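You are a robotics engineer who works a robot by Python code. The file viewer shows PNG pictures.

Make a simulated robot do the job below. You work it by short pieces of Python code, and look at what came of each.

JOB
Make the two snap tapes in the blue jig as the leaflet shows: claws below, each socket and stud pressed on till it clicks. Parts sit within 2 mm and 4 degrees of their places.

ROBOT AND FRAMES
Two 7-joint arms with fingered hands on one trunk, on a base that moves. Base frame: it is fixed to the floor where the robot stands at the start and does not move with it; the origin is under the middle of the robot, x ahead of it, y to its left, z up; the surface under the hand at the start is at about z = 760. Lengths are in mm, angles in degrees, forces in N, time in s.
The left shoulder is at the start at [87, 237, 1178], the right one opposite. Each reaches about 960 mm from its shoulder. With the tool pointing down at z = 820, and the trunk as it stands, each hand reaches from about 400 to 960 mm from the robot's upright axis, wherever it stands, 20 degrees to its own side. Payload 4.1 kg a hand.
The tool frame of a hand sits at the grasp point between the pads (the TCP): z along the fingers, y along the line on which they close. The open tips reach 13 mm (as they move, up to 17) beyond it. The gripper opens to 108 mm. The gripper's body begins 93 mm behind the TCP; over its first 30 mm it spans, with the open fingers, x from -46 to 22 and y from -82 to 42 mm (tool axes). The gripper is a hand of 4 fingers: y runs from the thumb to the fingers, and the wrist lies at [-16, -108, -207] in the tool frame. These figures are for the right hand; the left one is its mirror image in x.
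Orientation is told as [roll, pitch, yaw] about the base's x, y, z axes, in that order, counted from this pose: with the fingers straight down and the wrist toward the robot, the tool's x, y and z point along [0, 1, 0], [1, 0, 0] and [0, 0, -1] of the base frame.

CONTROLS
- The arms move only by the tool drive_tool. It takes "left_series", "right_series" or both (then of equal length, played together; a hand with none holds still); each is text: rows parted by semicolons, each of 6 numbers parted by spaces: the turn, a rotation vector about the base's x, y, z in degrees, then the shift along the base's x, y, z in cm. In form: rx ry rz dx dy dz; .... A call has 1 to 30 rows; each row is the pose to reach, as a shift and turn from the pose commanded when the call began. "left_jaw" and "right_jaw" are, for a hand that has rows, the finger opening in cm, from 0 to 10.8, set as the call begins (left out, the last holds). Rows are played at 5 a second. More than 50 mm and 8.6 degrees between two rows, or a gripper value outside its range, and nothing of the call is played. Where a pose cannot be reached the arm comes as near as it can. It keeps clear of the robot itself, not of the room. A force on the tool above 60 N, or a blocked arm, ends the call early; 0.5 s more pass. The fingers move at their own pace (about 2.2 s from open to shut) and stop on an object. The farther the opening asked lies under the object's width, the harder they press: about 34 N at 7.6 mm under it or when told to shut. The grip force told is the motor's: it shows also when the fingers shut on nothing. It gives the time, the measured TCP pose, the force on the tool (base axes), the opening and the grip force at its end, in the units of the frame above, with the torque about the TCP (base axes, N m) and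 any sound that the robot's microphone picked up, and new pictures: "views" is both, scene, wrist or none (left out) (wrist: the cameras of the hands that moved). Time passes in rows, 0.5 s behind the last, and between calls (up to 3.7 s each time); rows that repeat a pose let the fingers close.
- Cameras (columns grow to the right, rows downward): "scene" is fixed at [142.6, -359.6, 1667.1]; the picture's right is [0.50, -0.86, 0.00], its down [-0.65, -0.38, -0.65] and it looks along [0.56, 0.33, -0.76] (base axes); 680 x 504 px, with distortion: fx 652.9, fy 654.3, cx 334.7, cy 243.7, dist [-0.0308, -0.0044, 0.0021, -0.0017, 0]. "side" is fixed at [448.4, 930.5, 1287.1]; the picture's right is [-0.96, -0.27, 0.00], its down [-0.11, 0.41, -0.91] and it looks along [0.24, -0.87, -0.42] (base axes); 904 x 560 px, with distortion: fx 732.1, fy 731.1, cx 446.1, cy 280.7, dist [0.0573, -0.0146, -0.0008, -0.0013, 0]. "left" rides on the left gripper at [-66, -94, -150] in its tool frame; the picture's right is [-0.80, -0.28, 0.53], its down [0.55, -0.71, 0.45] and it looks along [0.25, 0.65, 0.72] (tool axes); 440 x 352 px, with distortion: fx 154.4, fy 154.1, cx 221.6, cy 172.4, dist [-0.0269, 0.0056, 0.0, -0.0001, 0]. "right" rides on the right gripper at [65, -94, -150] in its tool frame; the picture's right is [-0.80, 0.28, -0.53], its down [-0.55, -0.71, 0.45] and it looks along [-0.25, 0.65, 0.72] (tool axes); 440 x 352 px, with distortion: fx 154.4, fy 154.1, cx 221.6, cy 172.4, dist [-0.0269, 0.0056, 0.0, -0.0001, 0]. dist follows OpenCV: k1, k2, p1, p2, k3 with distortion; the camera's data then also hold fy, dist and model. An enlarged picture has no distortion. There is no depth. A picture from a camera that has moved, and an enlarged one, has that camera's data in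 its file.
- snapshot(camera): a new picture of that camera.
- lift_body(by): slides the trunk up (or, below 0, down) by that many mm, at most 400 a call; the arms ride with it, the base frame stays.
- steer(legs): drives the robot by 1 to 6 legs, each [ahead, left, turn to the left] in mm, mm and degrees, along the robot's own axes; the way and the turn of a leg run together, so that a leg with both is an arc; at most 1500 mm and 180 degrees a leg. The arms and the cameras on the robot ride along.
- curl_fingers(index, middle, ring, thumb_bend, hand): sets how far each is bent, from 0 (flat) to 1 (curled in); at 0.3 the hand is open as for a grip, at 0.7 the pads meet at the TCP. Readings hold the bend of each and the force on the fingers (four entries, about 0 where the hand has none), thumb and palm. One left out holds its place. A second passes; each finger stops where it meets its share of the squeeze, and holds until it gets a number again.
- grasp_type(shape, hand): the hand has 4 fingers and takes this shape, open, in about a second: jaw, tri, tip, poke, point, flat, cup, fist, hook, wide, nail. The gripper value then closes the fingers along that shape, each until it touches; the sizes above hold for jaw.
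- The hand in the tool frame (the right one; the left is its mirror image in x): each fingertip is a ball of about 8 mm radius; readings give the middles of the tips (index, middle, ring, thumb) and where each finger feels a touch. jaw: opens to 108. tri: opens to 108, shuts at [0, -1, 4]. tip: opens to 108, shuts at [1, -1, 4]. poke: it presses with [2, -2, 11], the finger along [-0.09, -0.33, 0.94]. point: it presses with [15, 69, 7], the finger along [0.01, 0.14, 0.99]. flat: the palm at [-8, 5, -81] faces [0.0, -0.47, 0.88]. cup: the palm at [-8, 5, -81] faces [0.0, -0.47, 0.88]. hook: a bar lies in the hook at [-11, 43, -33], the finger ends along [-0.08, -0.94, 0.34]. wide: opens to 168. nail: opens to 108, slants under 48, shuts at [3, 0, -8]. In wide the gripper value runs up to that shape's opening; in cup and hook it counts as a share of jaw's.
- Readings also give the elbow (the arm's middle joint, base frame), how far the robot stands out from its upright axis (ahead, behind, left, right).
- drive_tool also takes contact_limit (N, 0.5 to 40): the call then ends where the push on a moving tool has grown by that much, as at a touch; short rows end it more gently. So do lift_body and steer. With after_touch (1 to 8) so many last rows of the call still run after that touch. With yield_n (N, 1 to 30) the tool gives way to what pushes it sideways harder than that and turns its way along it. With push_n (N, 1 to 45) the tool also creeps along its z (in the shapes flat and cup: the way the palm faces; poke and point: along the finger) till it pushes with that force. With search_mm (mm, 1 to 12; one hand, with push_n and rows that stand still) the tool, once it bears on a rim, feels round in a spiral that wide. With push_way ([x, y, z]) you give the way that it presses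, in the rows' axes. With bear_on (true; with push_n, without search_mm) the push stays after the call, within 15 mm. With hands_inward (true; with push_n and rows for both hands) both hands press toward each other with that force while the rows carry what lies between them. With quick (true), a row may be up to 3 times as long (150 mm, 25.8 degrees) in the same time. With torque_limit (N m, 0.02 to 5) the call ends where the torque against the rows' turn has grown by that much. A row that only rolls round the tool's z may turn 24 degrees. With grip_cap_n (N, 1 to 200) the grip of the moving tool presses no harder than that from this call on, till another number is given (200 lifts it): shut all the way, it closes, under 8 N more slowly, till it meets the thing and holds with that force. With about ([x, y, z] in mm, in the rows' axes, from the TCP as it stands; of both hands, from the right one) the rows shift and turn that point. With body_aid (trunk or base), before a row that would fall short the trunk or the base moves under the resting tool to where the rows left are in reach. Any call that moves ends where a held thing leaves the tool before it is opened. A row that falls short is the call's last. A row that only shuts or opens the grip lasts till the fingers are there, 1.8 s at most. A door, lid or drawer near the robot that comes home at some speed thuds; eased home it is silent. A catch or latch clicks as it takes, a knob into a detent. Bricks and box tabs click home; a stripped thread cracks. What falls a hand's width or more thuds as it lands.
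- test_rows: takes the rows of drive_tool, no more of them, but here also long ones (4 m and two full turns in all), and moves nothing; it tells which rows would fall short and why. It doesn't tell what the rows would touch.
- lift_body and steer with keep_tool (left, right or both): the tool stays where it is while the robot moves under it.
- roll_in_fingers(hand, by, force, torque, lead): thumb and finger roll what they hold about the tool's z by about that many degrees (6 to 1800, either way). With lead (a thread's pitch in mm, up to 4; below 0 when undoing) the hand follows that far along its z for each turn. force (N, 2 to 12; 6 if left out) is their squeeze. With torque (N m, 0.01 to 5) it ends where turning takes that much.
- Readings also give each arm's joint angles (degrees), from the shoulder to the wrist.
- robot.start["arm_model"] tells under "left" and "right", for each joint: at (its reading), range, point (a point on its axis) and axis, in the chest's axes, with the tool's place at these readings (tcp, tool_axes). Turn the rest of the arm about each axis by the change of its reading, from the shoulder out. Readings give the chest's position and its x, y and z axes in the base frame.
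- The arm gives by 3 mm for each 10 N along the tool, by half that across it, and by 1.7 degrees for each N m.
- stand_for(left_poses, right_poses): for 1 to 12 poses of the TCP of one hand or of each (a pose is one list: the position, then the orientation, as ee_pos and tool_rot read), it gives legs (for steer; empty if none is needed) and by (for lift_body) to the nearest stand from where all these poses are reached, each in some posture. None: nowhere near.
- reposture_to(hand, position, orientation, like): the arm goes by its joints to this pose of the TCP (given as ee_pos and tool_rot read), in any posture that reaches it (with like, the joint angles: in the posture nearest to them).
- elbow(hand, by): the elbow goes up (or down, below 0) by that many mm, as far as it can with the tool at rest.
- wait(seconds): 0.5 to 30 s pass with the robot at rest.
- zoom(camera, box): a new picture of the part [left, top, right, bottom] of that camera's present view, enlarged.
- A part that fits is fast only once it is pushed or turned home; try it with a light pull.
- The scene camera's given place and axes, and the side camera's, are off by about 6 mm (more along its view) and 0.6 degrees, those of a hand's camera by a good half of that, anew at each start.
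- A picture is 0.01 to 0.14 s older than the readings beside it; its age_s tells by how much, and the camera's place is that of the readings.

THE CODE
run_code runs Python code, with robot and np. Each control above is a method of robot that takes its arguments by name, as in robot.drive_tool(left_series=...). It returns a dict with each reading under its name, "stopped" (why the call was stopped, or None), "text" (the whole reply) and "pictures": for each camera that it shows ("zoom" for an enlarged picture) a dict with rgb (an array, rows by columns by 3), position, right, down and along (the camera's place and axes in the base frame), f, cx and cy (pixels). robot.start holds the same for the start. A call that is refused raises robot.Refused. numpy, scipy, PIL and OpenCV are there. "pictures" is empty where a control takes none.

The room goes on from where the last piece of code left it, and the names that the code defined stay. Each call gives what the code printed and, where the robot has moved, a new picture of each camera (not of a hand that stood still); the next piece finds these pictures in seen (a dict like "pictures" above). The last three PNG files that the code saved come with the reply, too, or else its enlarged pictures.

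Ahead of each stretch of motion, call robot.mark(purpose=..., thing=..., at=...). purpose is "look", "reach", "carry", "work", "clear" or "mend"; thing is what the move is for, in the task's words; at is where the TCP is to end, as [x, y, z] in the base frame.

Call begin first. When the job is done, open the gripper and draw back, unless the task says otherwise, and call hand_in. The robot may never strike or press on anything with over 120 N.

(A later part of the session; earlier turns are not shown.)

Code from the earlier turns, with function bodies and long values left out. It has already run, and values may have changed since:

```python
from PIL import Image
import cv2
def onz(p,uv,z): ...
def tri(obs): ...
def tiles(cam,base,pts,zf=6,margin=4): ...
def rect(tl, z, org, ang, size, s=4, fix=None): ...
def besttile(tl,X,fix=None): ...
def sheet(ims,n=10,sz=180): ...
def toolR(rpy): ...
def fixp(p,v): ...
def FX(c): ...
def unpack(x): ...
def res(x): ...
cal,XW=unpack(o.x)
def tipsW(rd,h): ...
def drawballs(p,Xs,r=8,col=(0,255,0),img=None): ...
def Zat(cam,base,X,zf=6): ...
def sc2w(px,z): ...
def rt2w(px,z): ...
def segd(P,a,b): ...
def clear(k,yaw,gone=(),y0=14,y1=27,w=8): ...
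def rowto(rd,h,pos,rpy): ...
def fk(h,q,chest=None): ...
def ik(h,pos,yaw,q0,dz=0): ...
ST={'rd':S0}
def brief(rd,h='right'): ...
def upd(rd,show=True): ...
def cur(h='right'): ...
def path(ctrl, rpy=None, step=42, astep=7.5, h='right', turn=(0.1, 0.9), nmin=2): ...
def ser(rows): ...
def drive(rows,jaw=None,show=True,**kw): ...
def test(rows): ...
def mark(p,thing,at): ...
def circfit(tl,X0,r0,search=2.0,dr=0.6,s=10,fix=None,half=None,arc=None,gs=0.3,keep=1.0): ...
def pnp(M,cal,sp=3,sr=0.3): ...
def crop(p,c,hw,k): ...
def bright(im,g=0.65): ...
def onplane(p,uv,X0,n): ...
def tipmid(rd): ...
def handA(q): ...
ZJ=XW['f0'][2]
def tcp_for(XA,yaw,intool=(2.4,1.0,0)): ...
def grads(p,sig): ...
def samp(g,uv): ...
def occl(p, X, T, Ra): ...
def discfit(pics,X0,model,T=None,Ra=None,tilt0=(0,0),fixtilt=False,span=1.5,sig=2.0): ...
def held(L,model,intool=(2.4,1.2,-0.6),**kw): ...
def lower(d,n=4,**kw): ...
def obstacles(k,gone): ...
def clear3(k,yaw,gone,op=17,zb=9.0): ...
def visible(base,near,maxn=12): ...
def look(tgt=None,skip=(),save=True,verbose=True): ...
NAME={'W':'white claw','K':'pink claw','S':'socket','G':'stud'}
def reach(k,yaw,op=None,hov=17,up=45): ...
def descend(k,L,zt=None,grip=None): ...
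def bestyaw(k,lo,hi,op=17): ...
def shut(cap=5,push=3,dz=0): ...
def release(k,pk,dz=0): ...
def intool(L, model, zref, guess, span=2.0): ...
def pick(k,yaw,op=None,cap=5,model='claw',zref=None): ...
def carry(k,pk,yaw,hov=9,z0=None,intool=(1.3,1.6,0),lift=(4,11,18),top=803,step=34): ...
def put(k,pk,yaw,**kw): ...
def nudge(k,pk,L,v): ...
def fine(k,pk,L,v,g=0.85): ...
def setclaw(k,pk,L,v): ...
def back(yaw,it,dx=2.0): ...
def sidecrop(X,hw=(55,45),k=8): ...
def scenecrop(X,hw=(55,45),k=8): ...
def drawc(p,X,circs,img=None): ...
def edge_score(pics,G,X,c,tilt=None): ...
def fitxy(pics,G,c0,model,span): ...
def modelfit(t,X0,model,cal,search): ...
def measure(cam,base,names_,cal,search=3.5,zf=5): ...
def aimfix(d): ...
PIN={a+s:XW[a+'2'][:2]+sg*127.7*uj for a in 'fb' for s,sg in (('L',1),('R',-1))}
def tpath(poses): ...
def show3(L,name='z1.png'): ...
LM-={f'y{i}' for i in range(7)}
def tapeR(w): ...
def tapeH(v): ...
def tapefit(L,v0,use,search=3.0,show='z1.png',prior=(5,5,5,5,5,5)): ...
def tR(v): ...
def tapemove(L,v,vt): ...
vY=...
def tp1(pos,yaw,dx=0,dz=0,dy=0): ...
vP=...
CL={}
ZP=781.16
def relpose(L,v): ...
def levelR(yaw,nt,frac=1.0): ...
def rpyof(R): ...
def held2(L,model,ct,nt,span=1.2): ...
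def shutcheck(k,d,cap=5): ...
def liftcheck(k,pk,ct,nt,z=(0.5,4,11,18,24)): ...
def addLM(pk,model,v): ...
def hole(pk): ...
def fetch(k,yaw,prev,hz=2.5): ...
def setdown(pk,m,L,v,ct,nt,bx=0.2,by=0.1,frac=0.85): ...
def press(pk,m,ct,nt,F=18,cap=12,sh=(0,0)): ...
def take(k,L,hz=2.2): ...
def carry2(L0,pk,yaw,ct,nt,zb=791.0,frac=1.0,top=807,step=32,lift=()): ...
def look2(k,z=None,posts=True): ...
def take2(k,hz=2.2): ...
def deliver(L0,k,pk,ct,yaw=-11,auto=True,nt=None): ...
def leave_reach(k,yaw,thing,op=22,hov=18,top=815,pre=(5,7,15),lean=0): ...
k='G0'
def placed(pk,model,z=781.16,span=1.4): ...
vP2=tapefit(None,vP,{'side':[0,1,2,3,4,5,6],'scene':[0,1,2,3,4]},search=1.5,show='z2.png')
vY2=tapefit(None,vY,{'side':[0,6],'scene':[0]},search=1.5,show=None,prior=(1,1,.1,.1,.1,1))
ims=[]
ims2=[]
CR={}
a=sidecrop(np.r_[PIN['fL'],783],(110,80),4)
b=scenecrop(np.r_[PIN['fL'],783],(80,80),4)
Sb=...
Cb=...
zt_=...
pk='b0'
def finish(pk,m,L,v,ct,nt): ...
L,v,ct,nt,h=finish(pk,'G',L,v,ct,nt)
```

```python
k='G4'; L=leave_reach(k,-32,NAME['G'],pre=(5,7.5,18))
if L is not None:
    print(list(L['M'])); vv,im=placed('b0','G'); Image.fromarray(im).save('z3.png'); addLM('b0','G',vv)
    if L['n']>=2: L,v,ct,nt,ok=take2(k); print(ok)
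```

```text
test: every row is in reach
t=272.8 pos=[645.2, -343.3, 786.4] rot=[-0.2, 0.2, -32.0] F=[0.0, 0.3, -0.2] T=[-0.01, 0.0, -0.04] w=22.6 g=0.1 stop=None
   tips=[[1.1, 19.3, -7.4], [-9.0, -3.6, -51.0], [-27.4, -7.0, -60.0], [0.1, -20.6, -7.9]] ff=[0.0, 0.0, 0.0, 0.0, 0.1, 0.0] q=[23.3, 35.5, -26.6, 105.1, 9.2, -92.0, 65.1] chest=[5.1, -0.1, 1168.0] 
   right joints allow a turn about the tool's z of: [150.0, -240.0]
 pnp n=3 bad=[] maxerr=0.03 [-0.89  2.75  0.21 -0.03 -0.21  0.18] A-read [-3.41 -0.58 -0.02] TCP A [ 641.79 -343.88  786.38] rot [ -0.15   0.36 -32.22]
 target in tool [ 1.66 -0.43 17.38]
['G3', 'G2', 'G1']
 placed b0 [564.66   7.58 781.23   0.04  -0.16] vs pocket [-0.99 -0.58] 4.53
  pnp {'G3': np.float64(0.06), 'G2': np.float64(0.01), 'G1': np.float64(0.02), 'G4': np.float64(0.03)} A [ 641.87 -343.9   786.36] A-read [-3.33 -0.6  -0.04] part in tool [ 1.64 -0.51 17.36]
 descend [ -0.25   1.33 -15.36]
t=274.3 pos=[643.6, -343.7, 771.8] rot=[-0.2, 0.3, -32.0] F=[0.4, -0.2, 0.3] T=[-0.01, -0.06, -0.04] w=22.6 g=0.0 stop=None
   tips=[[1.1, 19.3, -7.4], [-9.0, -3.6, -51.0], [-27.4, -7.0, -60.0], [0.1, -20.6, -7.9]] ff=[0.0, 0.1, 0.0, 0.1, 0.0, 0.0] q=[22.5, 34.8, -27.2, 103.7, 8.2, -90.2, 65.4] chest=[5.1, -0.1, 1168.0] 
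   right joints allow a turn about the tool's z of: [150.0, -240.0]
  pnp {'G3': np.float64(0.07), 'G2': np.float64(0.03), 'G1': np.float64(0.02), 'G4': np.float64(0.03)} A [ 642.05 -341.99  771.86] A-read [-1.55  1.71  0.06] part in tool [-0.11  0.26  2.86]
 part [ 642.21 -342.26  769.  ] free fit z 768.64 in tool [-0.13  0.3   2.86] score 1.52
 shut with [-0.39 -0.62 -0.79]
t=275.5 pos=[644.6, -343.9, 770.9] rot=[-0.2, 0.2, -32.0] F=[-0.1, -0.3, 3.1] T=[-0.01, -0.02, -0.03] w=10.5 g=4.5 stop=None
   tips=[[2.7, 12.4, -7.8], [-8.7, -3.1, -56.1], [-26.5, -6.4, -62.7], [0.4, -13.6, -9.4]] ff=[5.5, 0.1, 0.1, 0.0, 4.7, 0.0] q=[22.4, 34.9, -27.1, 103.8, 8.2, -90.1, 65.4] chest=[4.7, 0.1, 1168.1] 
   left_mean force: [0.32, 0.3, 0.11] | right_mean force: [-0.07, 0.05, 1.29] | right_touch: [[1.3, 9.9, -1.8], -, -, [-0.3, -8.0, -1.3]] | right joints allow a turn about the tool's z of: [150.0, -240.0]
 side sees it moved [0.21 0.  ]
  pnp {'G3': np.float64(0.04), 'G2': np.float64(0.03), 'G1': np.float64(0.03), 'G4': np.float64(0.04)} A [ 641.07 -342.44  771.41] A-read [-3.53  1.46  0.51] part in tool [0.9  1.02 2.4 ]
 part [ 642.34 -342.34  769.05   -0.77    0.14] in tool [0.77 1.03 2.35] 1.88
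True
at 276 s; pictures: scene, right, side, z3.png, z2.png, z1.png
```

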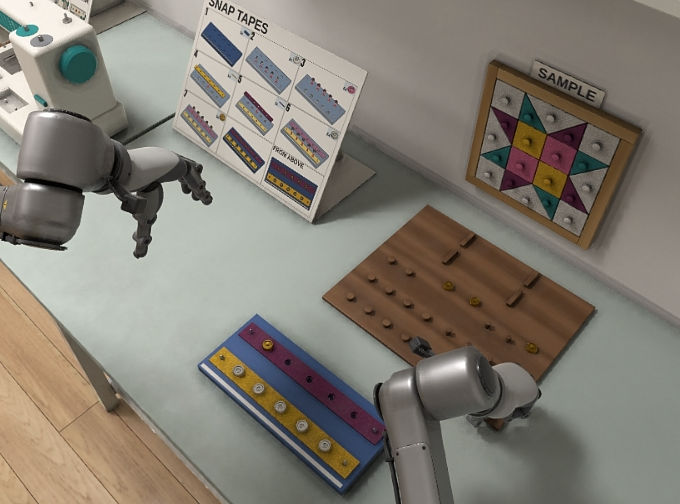

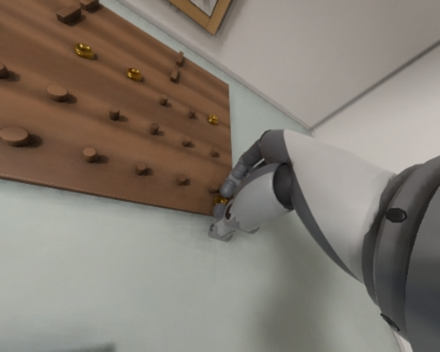

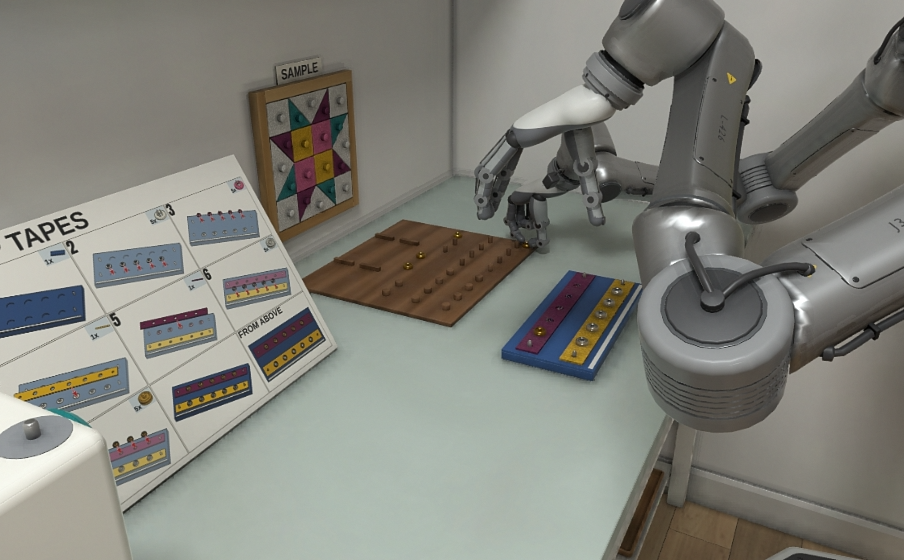

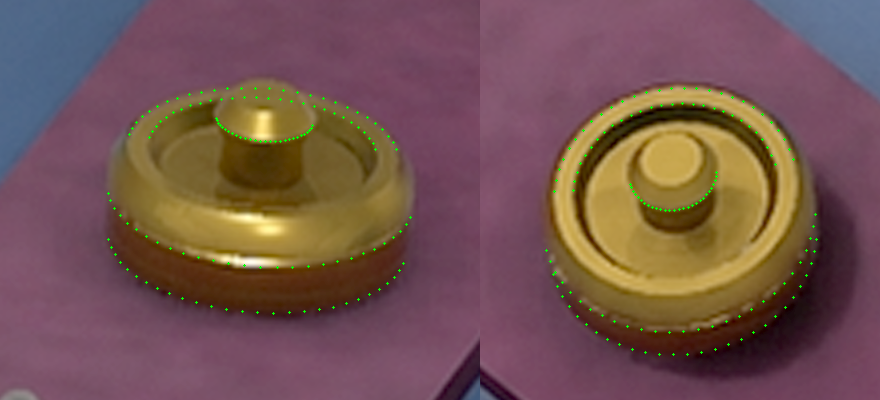

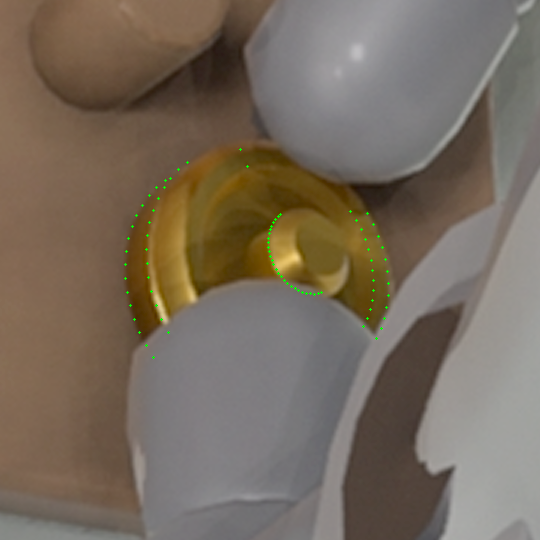

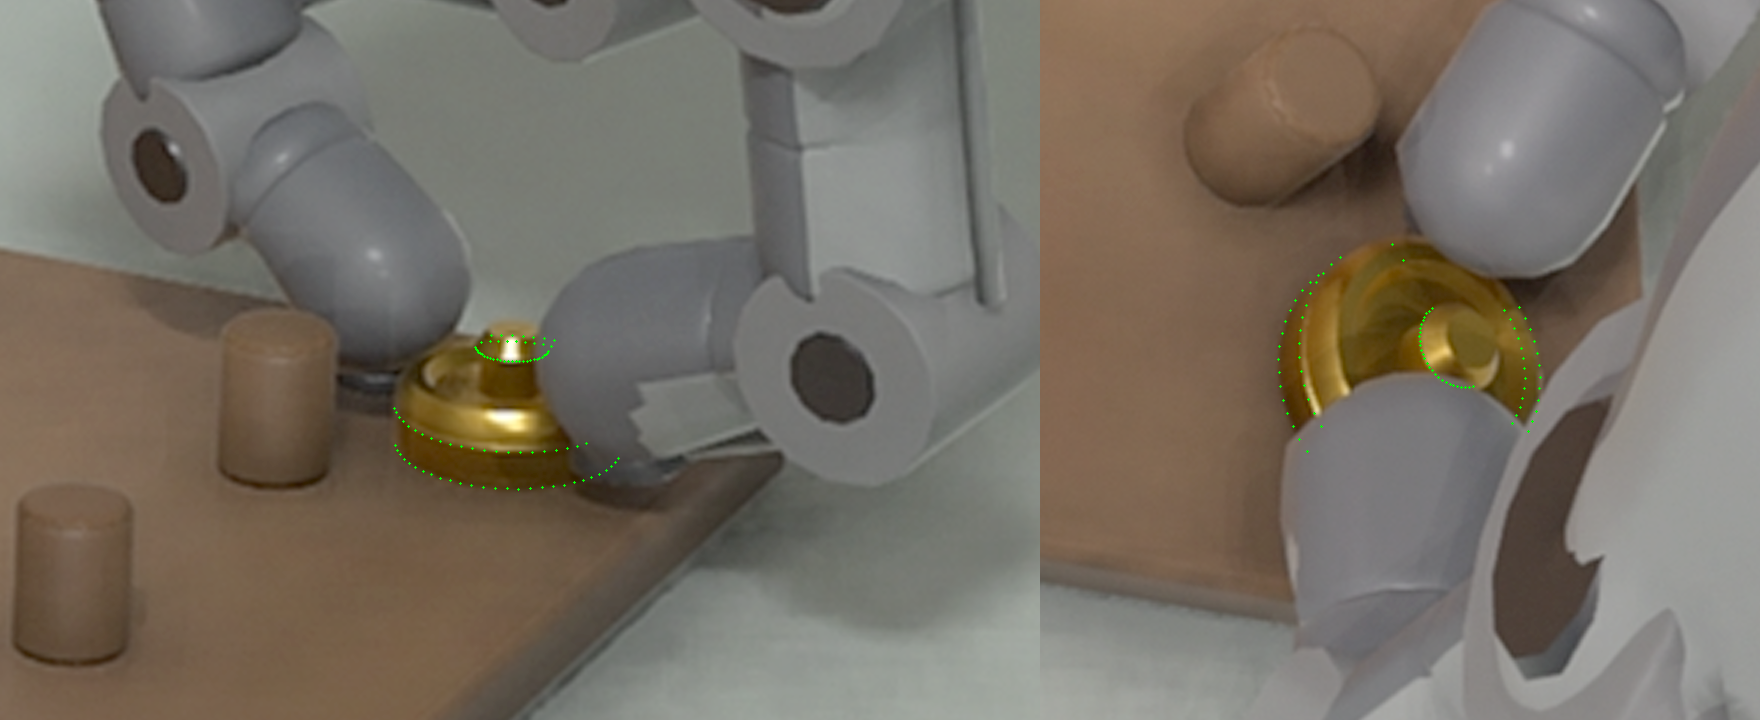

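```python
NT=np.array([0.075,0.055,-1.0]); NT/=np.linalg.norm(NT)
def deliver2(L,k,pk,ct,yaw):
    L,v,ct,nt,h=deliver(L,k,pk,ct,yaw=yaw,auto=False)
    if L is None: return L,v,ct,nt,h
    e=v[:3]-CL[pk]; ff=ST['rd']['right_finger forces']
    if not(ff[0]>1 and ff[4]>1 and np.linalg.norm(e[:2])<3 and np.hypot(*v[3:5])<6.5 and L['n']>=3): return L,v,ct,nt,None
    return finish(pk,k[0],L,v,ct,nt)
pk='b4'; L,v,ct,nt,h=deliver2(L,k,pk,ct,-11)
```

```text
test: every row is in reach
t=279.4 pos=[531.1, -171.7, 794.2] rot=[4.5, -3.0, -11.1] F=[-0.6, 0.3, 0.9] T=[0.01, 0.01, 0.02] w=10.1 g=3.6 stop=None
   tips=[[2.6, 14.0, -7.8], [-9.7, -2.8, -58.1], [-26.6, -5.7, -66.3], [0.4, -13.6, -9.4]] ff=[3.1, 0.0, 0.0, 0.0, 2.8, 0.1] q=[15.6, 29.8, -41.3, 128.0, -0.5, -94.6, 64.2] chest=[4.6, 0.3, 1168.0] 
   right_touch: [[1.0, 10.0, -0.8], -, -, [-0.6, -8.2, -1.2]] | right joints allow a turn about the tool's z of: [50.0, -320.0]
 pnp n=7 bad=['p2'] maxerr=0.28 [-1.12  0.89 -0.1   0.04 -0.13  0.01] A-read [-2.23  1.52  0.01] TCP A [ 528.87 -170.18  794.21] rot [  4.44  -2.82 -11.22]
 target in tool [1.33 0.69 9.99]
part [ 530.66 -169.35  790.65    4.51   -3.46] score 2.73 in tool [0.88 1.42 3.71]
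 hover err [ 0.23 -1.    6.25]
 lower [ 0.03  1.35 -9.68] [-3.16  2.42 -0.  ]
t=281.1 pos=[530.3, -168.6, 784.5] rot=[0.9, -1.3, -10.8] F=[-0.2, 1.1, 2.1] T=[-0.05, 0.0, -0.03] w=9.8 g=2.8 stop=None
   tips=[[3.1, 12.2, -8.2], [-9.7, -2.8, -58.1], [-26.6, -5.7, -66.3], [0.4, -13.6, -9.4]] ff=[3.6, 0.0, 0.0, 0.0, 3.3, 0.0] q=[17.4, 28.9, -42.9, 125.9, -0.5, -97.6, 63.3] chest=[3.7, 0.5, 1169.5] 
   right_touch: [[0.4, 9.7, -1.1], -, -, [-0.8, -8.2, -0.8]] | right joints allow a turn about the tool's z of: [50.0, -280.0]
 pnp n=7 bad=['p2'] maxerr=0.29 [-2.02  0.09  0.36  0.04 -0.07  0.09] A-read [-0.89  0.44  1.23] TCP A [ 529.41 -168.16  785.73] rot [  0.89  -1.24 -11.12]
 target in tool [-0.01  1.01  1.35]
part [ 531.13 -167.53  782.21    0.53   -1.87] score 2.51 in tool [0.9  1.49 3.56]
 err [0.69 0.82 1.05]
t=282.8 pos=[532.5, -168.7, 782.5] rot=[1.2, -1.9, -11.0] F=[0.7, -2.2, 18.7] T=[-0.03, -0.04, 0.02] w=14.3 g=5.2 stop=None
   tips=[[2.7, 12.8, -8.4], [-9.2, -2.9, -62.7], [-26.5, -5.7, -70.8], [0.9, -12.5, -10.0]] ff=[18.1, 0.1, 0.0, 0.0, 13.3, 0.0] q=[17.0, 28.8, -43.0, 125.3, -1.2, -96.5, 63.4] chest=[2.4, 1.4, 1169.8] 
   left_mean force: [0.11, -0.14, -0.03] | right_mean force: [-0.19, -0.95, 16.03] | right_touch: [[1.3, 9.7, -2.5], -, -, [1.2, -7.8, -3.2]] | right joints allow a turn about the tool's z of: [50.0, -280.0] | heard: snap
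 HEARD snap
 pnp n=7 bad=['p2'] maxerr=0.36 [-2.35  0.69  1.06  0.09 -0.06 -0.  ] A-read [-2.76  0.74  0.85] TCP A [ 529.74 -167.96  783.35] rot [  1.11  -1.78 -11.18]
 target in tool [-0.23  0.79 -1.03]
part [ 531.25 -167.31  780.95   -0.15   -0.38] score 2.59 in tool [0.88 1.28 2.46]
 err [ 0.82  1.04 -0.21]
at 283 s; pictures: scene, right, side, z1.png
```

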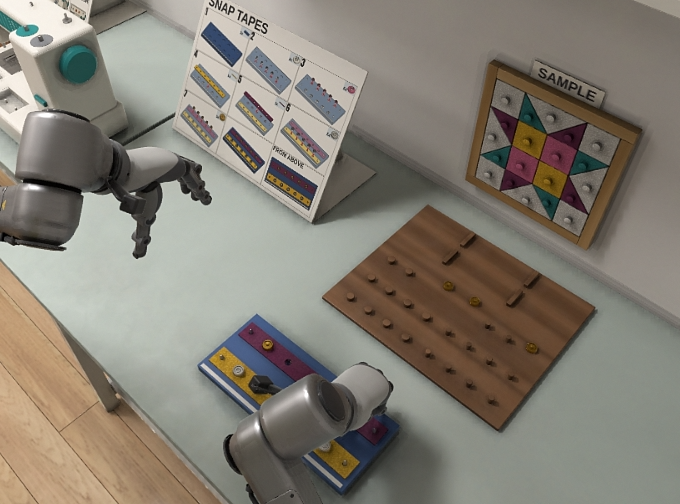

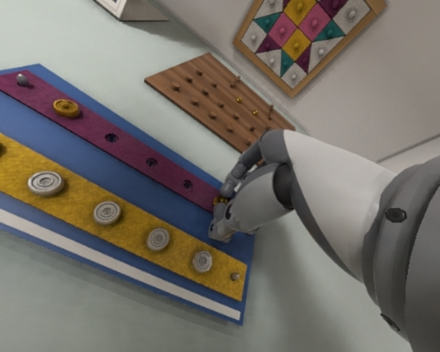

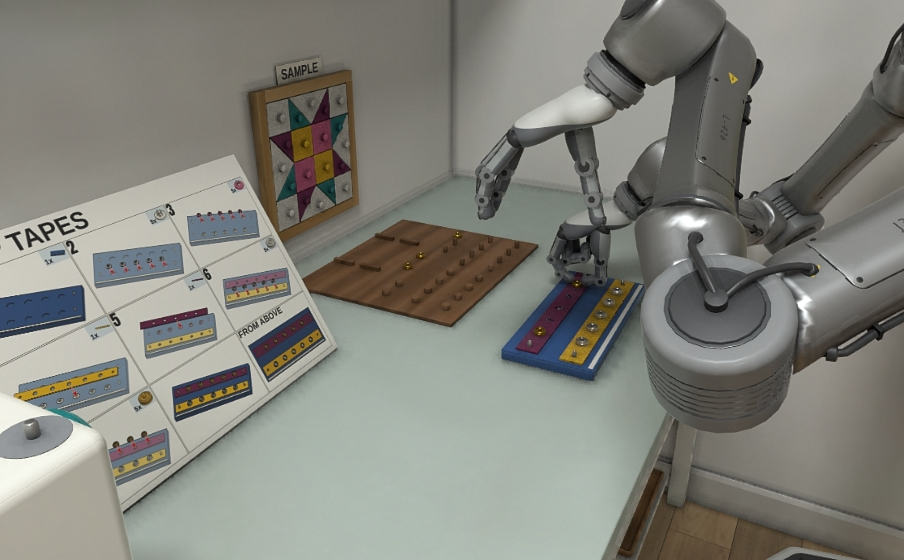

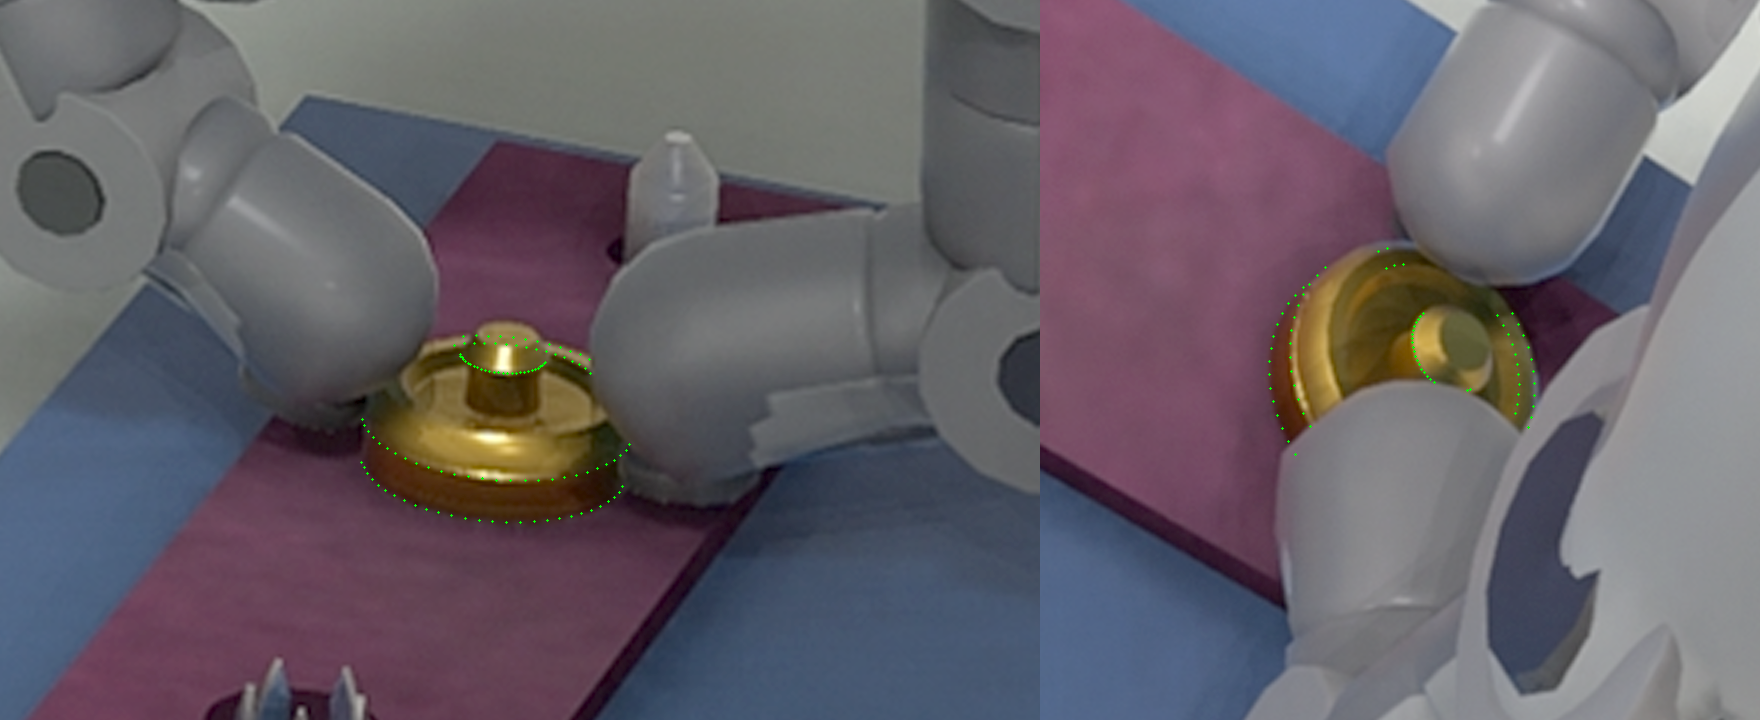

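```python
def rereg(done,free):
    global vP
    ims=[]
    for pk_ in done:
        vv,im=placed(pk_,'G'); addLM(pk_,'G',vv); ims.append(cv2.resize(im,None,fx=.6,fy=.6))
    vP=tapefit(None,vP,{'side':[0]+free+[6],'scene':[0]+free},search=1.5,show=None,prior=(2,2,.2,.1,.1,1)); H=tapeH(vP); H[:,2]=781.16
    for i in range(7): XW[f'p{i}']=H[i].copy()
    row=[]
    for i in free:
        s=sidecrop(XW[f'p{i}'],(24,24),5); c=scenecrop(XW[f'p{i}'],(24,24),5); C=CL[f'b{i-1}']+[0,0.27,0.1]
        row+=[drawc(s,C,[(3.67,0)]),drawc(c,C,[(3.67,0)])]
    r1=np.hstack(ims); r2=np.hstack(row) if row else np.zeros((1,1,3),np.uint8); W=max(r1.shape[1],r2.shape[1])
    Image.fromarray(np.vstack([np.pad(r,((0,0),(0,W-r.shape[1]),(0,0))) for r in (r1,r2)])).save('z3.png')
k='G3'; L=leave_reach(k,5,NAME['G'],pre=(5,7.5,18))
if L is not None:
    print(list(L['M'])); rereg(['b0','b4'],[2,3,4])
    if L['n']>=2: L,v,ct,nt,ok=take2(k); print(ok)
```

```text
test: every row is in reach
t=287.5 pos=[780.4, -357.1, 786.8] rot=[-0.2, -0.1, 5.0] F=[0.1, -0.1, -0.3] T=[-0.01, 0.0, 0.02] w=22.9 g=0.0 stop=None
   tips=[[2.0, 18.8, -8.0], [-9.0, -3.8, -51.4], [-27.0, -6.4, -59.3], [0.6, -18.6, -8.8]] ff=[0.0, 0.0, 0.0, 0.0, 0.1, 0.0] q=[39.4, 39.1, -29.3, 76.9, 37.9, -62.0, 22.0] chest=[6.0, -0.9, 1169.0] 
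   right joints allow a turn about the tool's z of: [100.0, -60.0]
 pnp n=2 bad=[] maxerr=0.06 [-2.5   0.56 -0.8   0.02 -0.24  0.13] A-read [-2.67  1.4   1.31] TCP A [ 777.73 -355.7   788.11] rot [-0.28  0.08  4.85]
 target in tool [-1.24  1.72 19.11]
['G2', 'G1']
 placed b0 [564.64   7.61 781.22   0.18   0.04] vs pocket [-1.01 -0.56] 4.54
 placed b4 [ 530.4  -167.84  781.19   -0.03   -0.22] vs pocket [-0.27  0.2 ] 4.71
 tape [548.04 -79.99 781.14  -0.01   0.   -10.97] {'si0': np.float64(0.01), 'si2': np.float64(0.09), 'si3': np.float64(0.03), 'si4': np.float64(0.05), 'si6': np.float64(0.1), 'sc0': np.float64(0.14), 'sc2': np.float64(0.04), 'sc3': np.float64(0.08), 'sc4': np.float64(0.09)}
  pnp {'G2': np.float64(0.02), 'G1': np.float64(0.03), 'G3': np.float64(0.03)} A [ 777.59 -355.69  788.05] A-read [-2.81  1.41  1.25] part in tool [-1.27  1.85 19.05]
 descend [  1.69  -1.82 -17.05]
t=288.8 pos=[783.1, -358.7, 770.4] rot=[-0.2, -0.1, 5.0] F=[0.1, -0.2, -0.2] T=[0.0, -0.01, 0.0] w=22.9 g=0.1 stop=None
   tips=[[2.0, 18.8, -8.0], [-9.0, -3.8, -51.4], [-27.0, -6.4, -59.3], [0.6, -18.6, -8.8]] ff=[0.0, 0.1, 0.0, 0.0, 0.0, 0.0] q=[39.1, 38.1, -29.8, 74.4, 37.5, -59.8, 21.2] chest=[6.1, -0.9, 1169.0] 
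   right joints allow a turn about the tool's z of: [100.0, -60.0]
  pnp {'G2': np.float64(0.02), 'G1': np.float64(0.01), 'G3': np.float64(0.02)} A [ 779.51 -357.33  770.78] A-read [-3.59  1.37  0.38] part in tool [0.45 0.05 1.78]
 part [ 779.51 -356.87  769.  ] free fit z 769.58 in tool [0.47 0.04 1.78] score 1.63
 shut with [0. 0. 0.]
t=290.5 pos=[782.5, -358.0, 770.9] rot=[-0.2, -0.1, 5.0] F=[-0.3, -1.6, 2.5] T=[-0.01, -0.01, 0.0] w=11.1 g=5.0 stop=None
   tips=[[3.3, 14.4, -7.9], [-8.2, -4.0, -59.6], [-27.1, -6.2, -68.2], [1.3, -12.4, -9.1]] ff=[3.8, 0.1, 0.0, 0.0, 4.8, 0.0] q=[39.1, 38.1, -29.7, 74.5, 37.6, -59.9, 21.2] chest=[5.7, -0.8, 1169.1] 
   left_mean force: [0.1, -0.06, 0.24] | right_mean force: [-0.14, -0.2, 1.01] | right_touch: [[1.3, 10.1, -2.3], -, -, [0.2, -8.1, -2.1]] | right joints allow a turn about the tool's z of: [100.0, -60.0]
 side sees it moved [0.68 0.19]
  pnp {'G2': np.float64(0.06), 'G1': np.float64(0.05), 'G3': np.float64(0.04)} A [ 779.21 -357.31  771.81] A-read [-3.29  0.69  0.91] part in tool [0.54 1.04 2.81]
 part [ 780.27 -356.71  769.02   -0.21   -0.56] in tool [0.52 1.11 2.79] 2.63
True
at 291 s; pictures: scene, right, side, z3.png, z2.png, z1.png
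```

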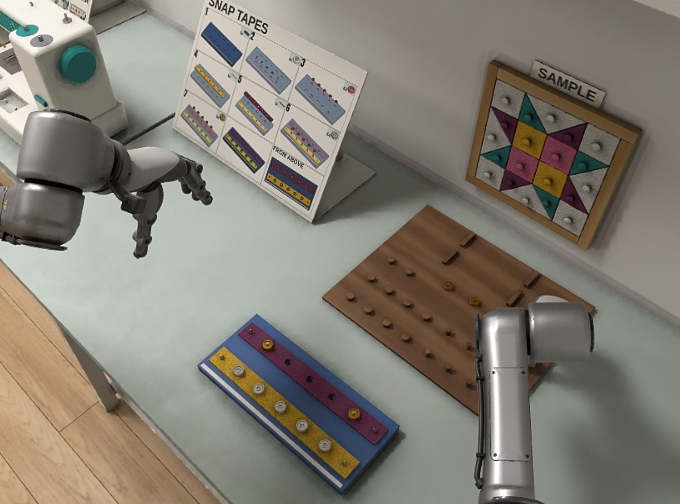

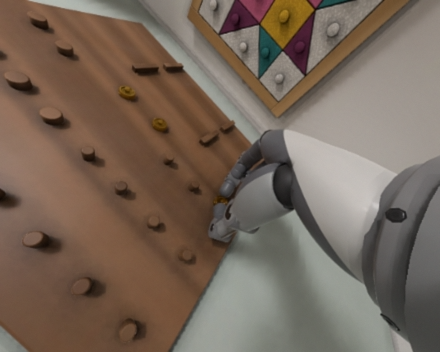

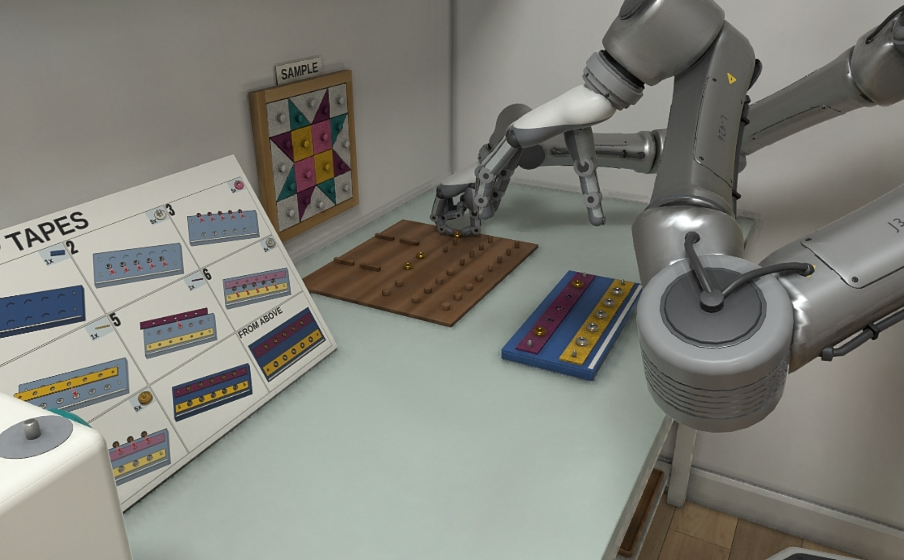

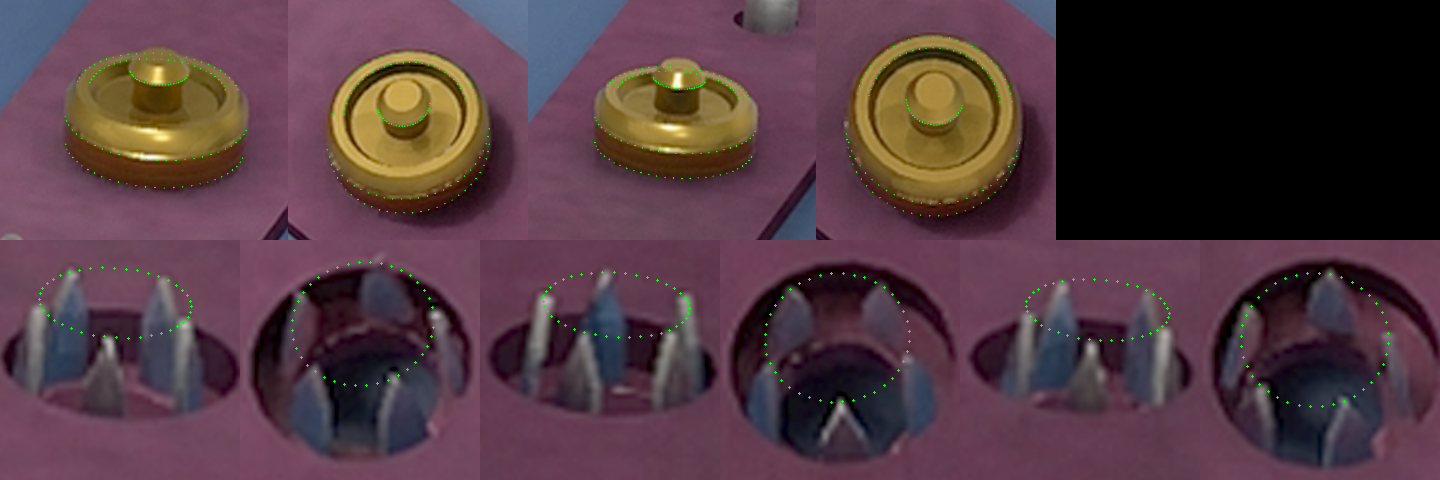

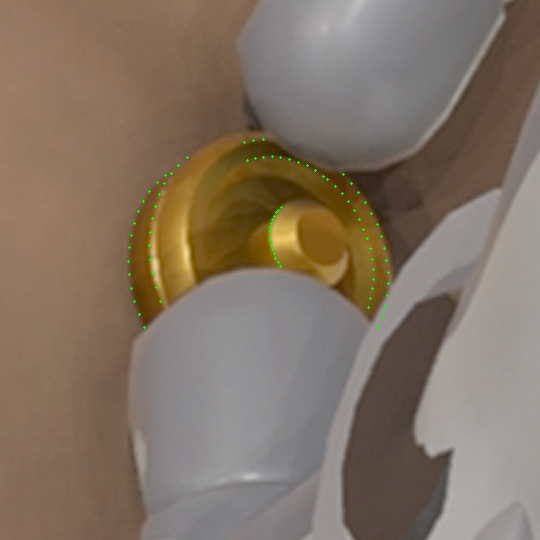

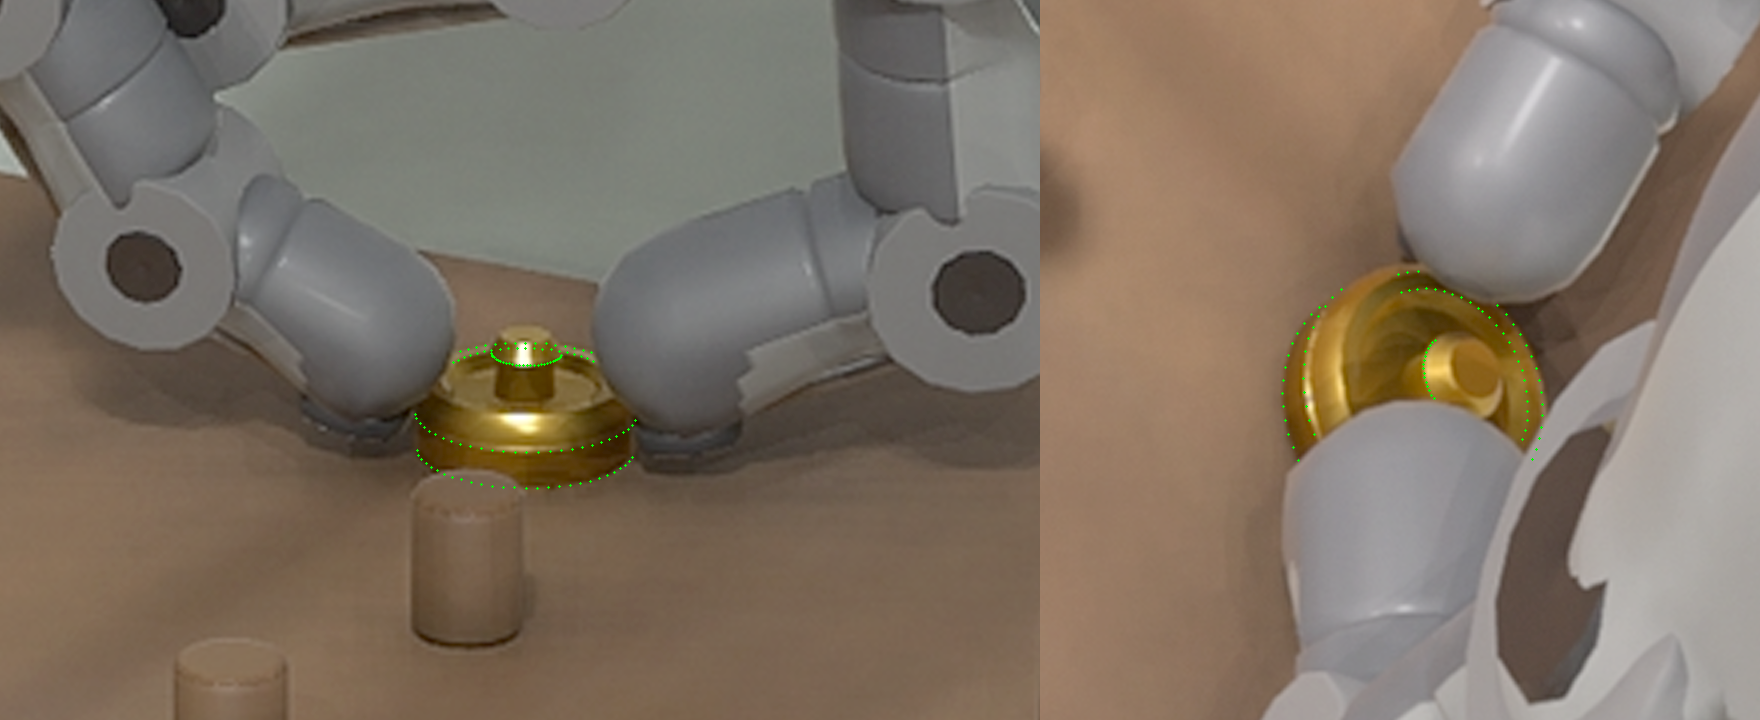

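```python
NT=np.array([0.05,0.04,-1.0]); NT/=np.linalg.norm(NT)
pk='b3'; L,v,ct,nt,h=deliver2(L,k,pk,ct,-5)
```

```text
test: every row is in reach
t=294.6 pos=[540.7, -124.7, 793.5] rot=[3.2, -2.1, -5.1] F=[-0.5, 0.2, 0.0] T=[0.03, -0.01, 0.0] w=8.5 g=3.5 stop=None
   tips=[[3.2, 12.6, -7.0], [-9.3, -3.9, -59.1], [-26.6, -6.4, -67.4], [1.0, -13.5, -7.4]] ff=[4.6, 0.0, 0.1, 0.0, 3.0, 0.0] q=[19.4, 24.9, -43.8, 124.6, -0.1, -95.4, 59.7] chest=[4.8, -0.7, 1168.7] 
   right_touch: [[0.8, 10.0, 0.1], -, -, [-1.4, -8.2, -0.2]] | right joints allow a turn about the tool's z of: [50.0, -270.0]
 pnp n=8 bad=[] maxerr=0.12 [-0.6   0.99  1.57  0.04 -0.1   0.1 ] A-read [-1.94  0.94 -0.05] TCP A [ 538.76 -123.76  793.45] rot [ 3.16 -2.07 -5.21]
 target in tool [-0.86 -0.17  9.02]
part [ 539.82 -123.34  789.93   -3.67   -1.7 ] score 2.71 in tool [0.32 0.89 3.58]
 hover err [0.93 0.8  5.53]
 lower [-0.76 -0.81 -9.07] [ 2.57  1.19 -0.  ]
t=296.3 pos=[538.3, -125.6, 785.3] rot=[5.3, -1.1, -5.0] F=[0.6, 0.5, 2.4] T=[0.0, 0.01, -0.02] w=9.5 g=3.1 stop=None
   tips=[[3.2, 12.6, -7.0], [-9.3, -4.1, -58.0], [-26.7, -7.3, -66.2], [0.8, -13.1, -9.5]] ff=[5.0, 0.0, 0.1, 0.1, 3.8, 0.0] q=[18.3, 25.6, -42.9, 124.4, 1.8, -92.9, 60.5] chest=[4.7, -0.7, 1168.9] 
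   right_touch: [[-0.3, 10.6, 0.4], -, -, [-1.1, -8.3, -0.8]] | right joints allow a turn about the tool's z of: [50.0, -270.0]
 pnp n=8 bad=[] maxerr=0.08 [-1.54 -0.29  0.74  0.02 -0.17  0.13] A-read [-1.09  1.38  0.2 ] TCP A [ 537.21 -124.22  785.5 ] rot [ 5.36 -0.93 -5.16]
 target in tool [0.12 1.65 1.14]
part [ 538.35 -123.72  782.17   -0.71    0.27] score 2.45 in tool [0.29 1.03 3.39]
 err [-0.54  0.42  1.01]
t=298.1 pos=[540.1, -125.9, 782.2] rot=[5.4, -1.5, -5.0] F=[-0.5, 0.2, 17.0] T=[0.02, -0.07, -0.01] w=14.3 g=5.1 stop=None
   tips=[[3.1, 12.4, -10.2], [-9.2, -4.4, -57.0], [-27.6, -6.0, -64.9], [0.9, -14.4, -9.8]] ff=[20.5, 0.0, 0.1, 0.0, 11.9, 0.0] q=[17.9, 25.6, -42.9, 123.8, 1.5, -91.7, 60.4] chest=[2.2, -0.1, 1168.1] 
   left_mean force: [0.15, 0.14, 0.09] | right_mean force: [-0.13, 0.0, 15.62] | right_touch: [[1.3, 9.3, -3.6], -, -, [1.8, -7.8, -4.0]] | right joints allow a turn about the tool's z of: [50.0, -270.0] | heard: snap
 HEARD snap
 pnp n=8 bad=[] maxerr=0.06 [-0.76  1.14  0.32  0.05 -0.2   0.03] A-read [-1.99  1.4   0.52] TCP A [ 538.11 -124.5   782.72] rot [ 5.58 -1.27 -5.15]
 target in tool [ 0.59  0.78 -1.62]
part [ 538.86 -124.08  781.05   -0.7    -0.39] score 2.75 in tool [0.32 0.67 1.71]
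 err [-0.03  0.06 -0.11]
at 298 s; pictures: scene, right, side, z1.png
```

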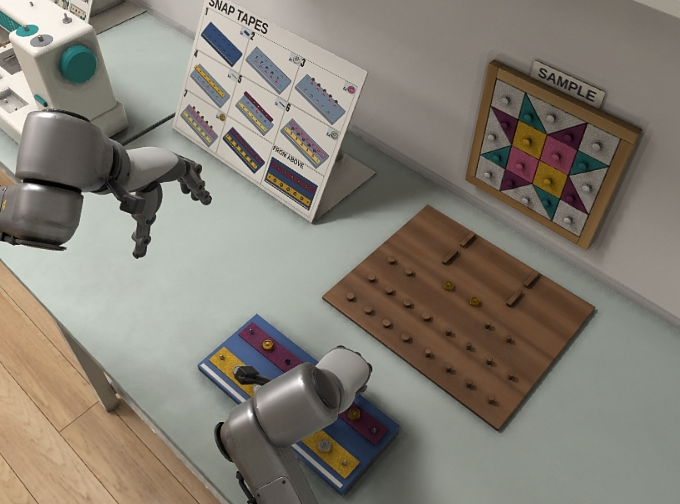

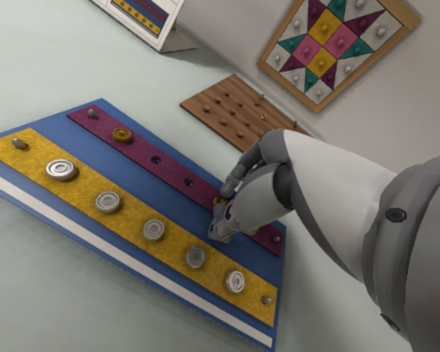

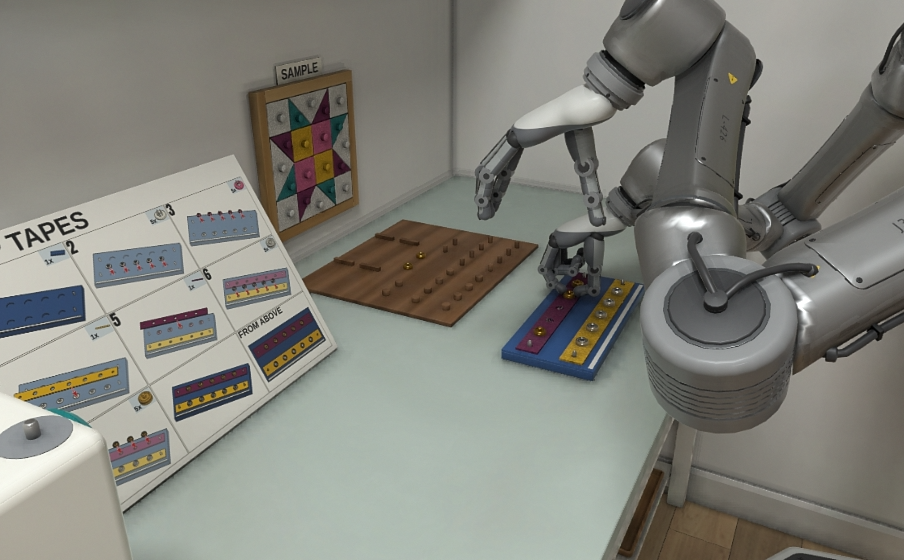

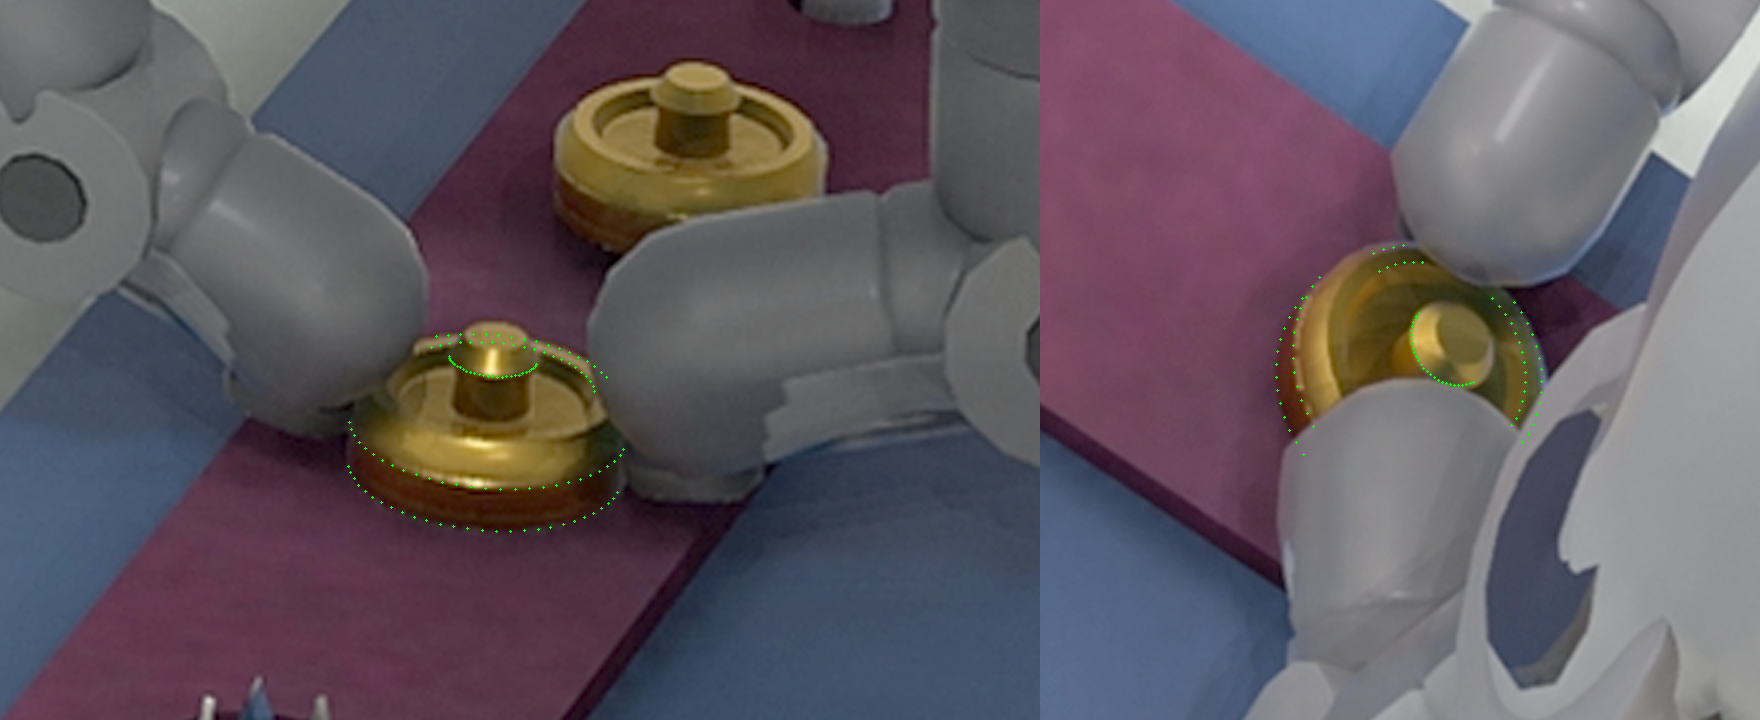

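```python
k='G2'; L=leave_reach(k,-5,NAME['G'],pre=(5,7.5,18))
if L is not None:
    print(list(L['M'])); rereg(['b0','b3','b4'],[2,3])
    L=look2(k,posts=False)
    keep=set(LM); LM.clear(); LM.update(n for n in XW if n[0]=='q'); names=visible(L['base'],np.array(ST['rd']['right_ee_pos'])); LM.clear(); LM.update(keep)
    MQ=measure('right',L['base'],names,L['v'],search=1.5); print({n:(np.round(m['X'][:2]-XW[n][:2],2).tolist(),round(m['score'],2)) for n,m in MQ.items()})
    if L['n']>=2: L,v,ct,nt,ok=take2(k); print(ok)
```

```text
test: every row is in reach
t=302.0 pos=[821.1, -243.9, 786.4] rot=[0.2, 0.4, -5.4] F=[0.1, -0.7, 0.4] T=[-0.04, 0.0, 0.02] w=21.4 g=0.0 stop=None
   tips=[[2.8, 19.4, -7.1], [-9.4, -4.9, -51.2], [-26.8, -7.1, -60.0], [-0.2, -19.4, -10.0]] ff=[0.0, 0.0, 0.0, 0.0, 0.1, 0.1] q=[47.4, 26.1, -34.4, 67.5, 23.8, -66.5, 40.0] chest=[5.8, 1.2, 1169.9] 
   right joints allow a turn about the tool's z of: [70.0, -60.0]
 pnp n=1 bad=[] maxerr=0.01 [-1.21  1.52  0.52  0.01 -0.19  0.09] A-read [-2.57  0.28  0.1 ] TCP A [ 818.53 -243.62  786.5 ] rot [ 0.21  0.57 -5.57]
 target in tool [ 1.33  0.23 17.51]
['G1']
 placed b0 [564.64   7.59 781.24   0.03  -0.03] vs pocket [-1.01 -0.58] 4.63
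 placed b3 [ 538.76 -124.6   781.19    0.1    -0.4 ] vs pocket [-0.67 -0.62] 4.73
 placed b4 [ 530.4  -167.84  781.19   -0.01   -0.19] vs pocket [-0.27  0.2 ] 4.77
 tape [548.16 -80.03 781.12   0.01   0.   -10.99] {'si0': np.float64(0.06), 'si2': np.float64(0.06), 'si3': np.float64(0.09), 'si6': np.float64(0.07), 'sc0': np.float64(0.08), 'sc2': np.float64(0.02), 'sc3': np.float64(0.09)}
  pnp {'G1': np.float64(0.05), 'G2': np.float64(0.06)} A [ 817.74 -243.5   787.73] A-read [-3.36  0.4   1.33] part in tool [ 1.28  1.05 18.73]
{'q18': ([-0.41, -0.19], np.float64(0.44)), 'q14': ([0.05, -0.08], np.float64(0.64)), 'q19': ([0.12, 0.32], np.float64(0.41)), 'q15': ([0.05, -0.02], np.float64(0.44)), 'q7': ([0.07, -0.93], np.float64(0.72)), 'q16': ([-0.31, 0.64], np.float64(0.37)), 'q6': ([0.61, -0.58], np.float64(0.65)), 'q9': ([0.21, -0.18], np.float64(0.68)), 'q5': ([0.67, -0.41], np.float64(0.71)), 'q8': ([0.2, -0.15], np.float64(0.67))}
  pnp {'G1': np.float64(0.04), 'G2': np.float64(0.05)} A [ 817.76 -243.51  787.71] A-read [-3.34  0.39  1.31] part in tool [ 1.29  1.03 18.71]
 descend [  0.61   0.7  -16.71]
t=303.4 pos=[820.4, -242.6, 769.4] rot=[0.0, 0.2, -5.4] F=[0.0, 0.2, -0.6] T=[-0.01, 0.0, -0.01] w=21.4 g=0.0 stop=None
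   tips=[[2.8, 19.4, -7.1], [-9.4, -4.9, -51.2], [-26.8, -7.1, -60.0], [-0.2, -19.4, -10.0]] ff=[0.0, 0.0, 0.1, 0.0, 0.0, 0.0] q=[46.8, 25.3, -34.9, 65.7, 22.8, -64.3, 40.2] chest=[5.6, 1.3, 1169.9] 
   right joints allow a turn about the tool's z of: [60.0, -60.0]
  pnp {'G1': np.float64(0.02), 'G2': np.float64(0.03)} A [ 817.9  -241.62  770.52] A-read [-2.5   0.98  1.12] part in tool [-0.54  0.89  1.51]
 part [ 818.72 -242.31  769.  ] free fit z 768.79 in tool [-0.61  0.89  1.51] score 1.63
 shut with [-0.12 -1.21  0.83]
t=304.5 pos=[820.7, -244.4, 771.0] rot=[0.0, 0.2, -5.5] F=[-0.8, -0.4, 1.5] T=[0.02, -0.01, 0.02] w=13.5 g=5.4 stop=None
   tips=[[2.5, 12.9, -8.3], [-9.9, -3.6, -53.7], [-27.4, -7.0, -62.7], [0.5, -14.0, -9.0]] ff=[3.7, 0.0, 0.1, 0.0, 5.0, 0.0] q=[46.7, 25.4, -34.8, 65.8, 22.9, -64.3, 40.1] chest=[5.4, 1.4, 1169.9] 
   left_mean force: [0.17, 0.08, 0.23] | right_mean force: [0.3, 0.31, 1.29] | right_touch: [[0.7, 8.7, -1.9], -, -, [-0.2, -9.3, -2.9]] | right joints allow a turn about the tool's z of: [70.0, -60.0]
 side sees it moved [-0.86 -0.32]
  pnp {'G1': np.float64(0.05), 'G2': np.float64(0.05)} A [ 817.54 -243.17  771.16] A-read [-3.16  1.23  0.16] part in tool [0.63 0.28 2.16]
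 part [ 818.   -242.6   769.01   -0.39   -0.81] in tool [0.6  0.42 2.15] 2.71
True
at 304 s; pictures: scene, right, side, z3.png, z2.png, z1.png
```

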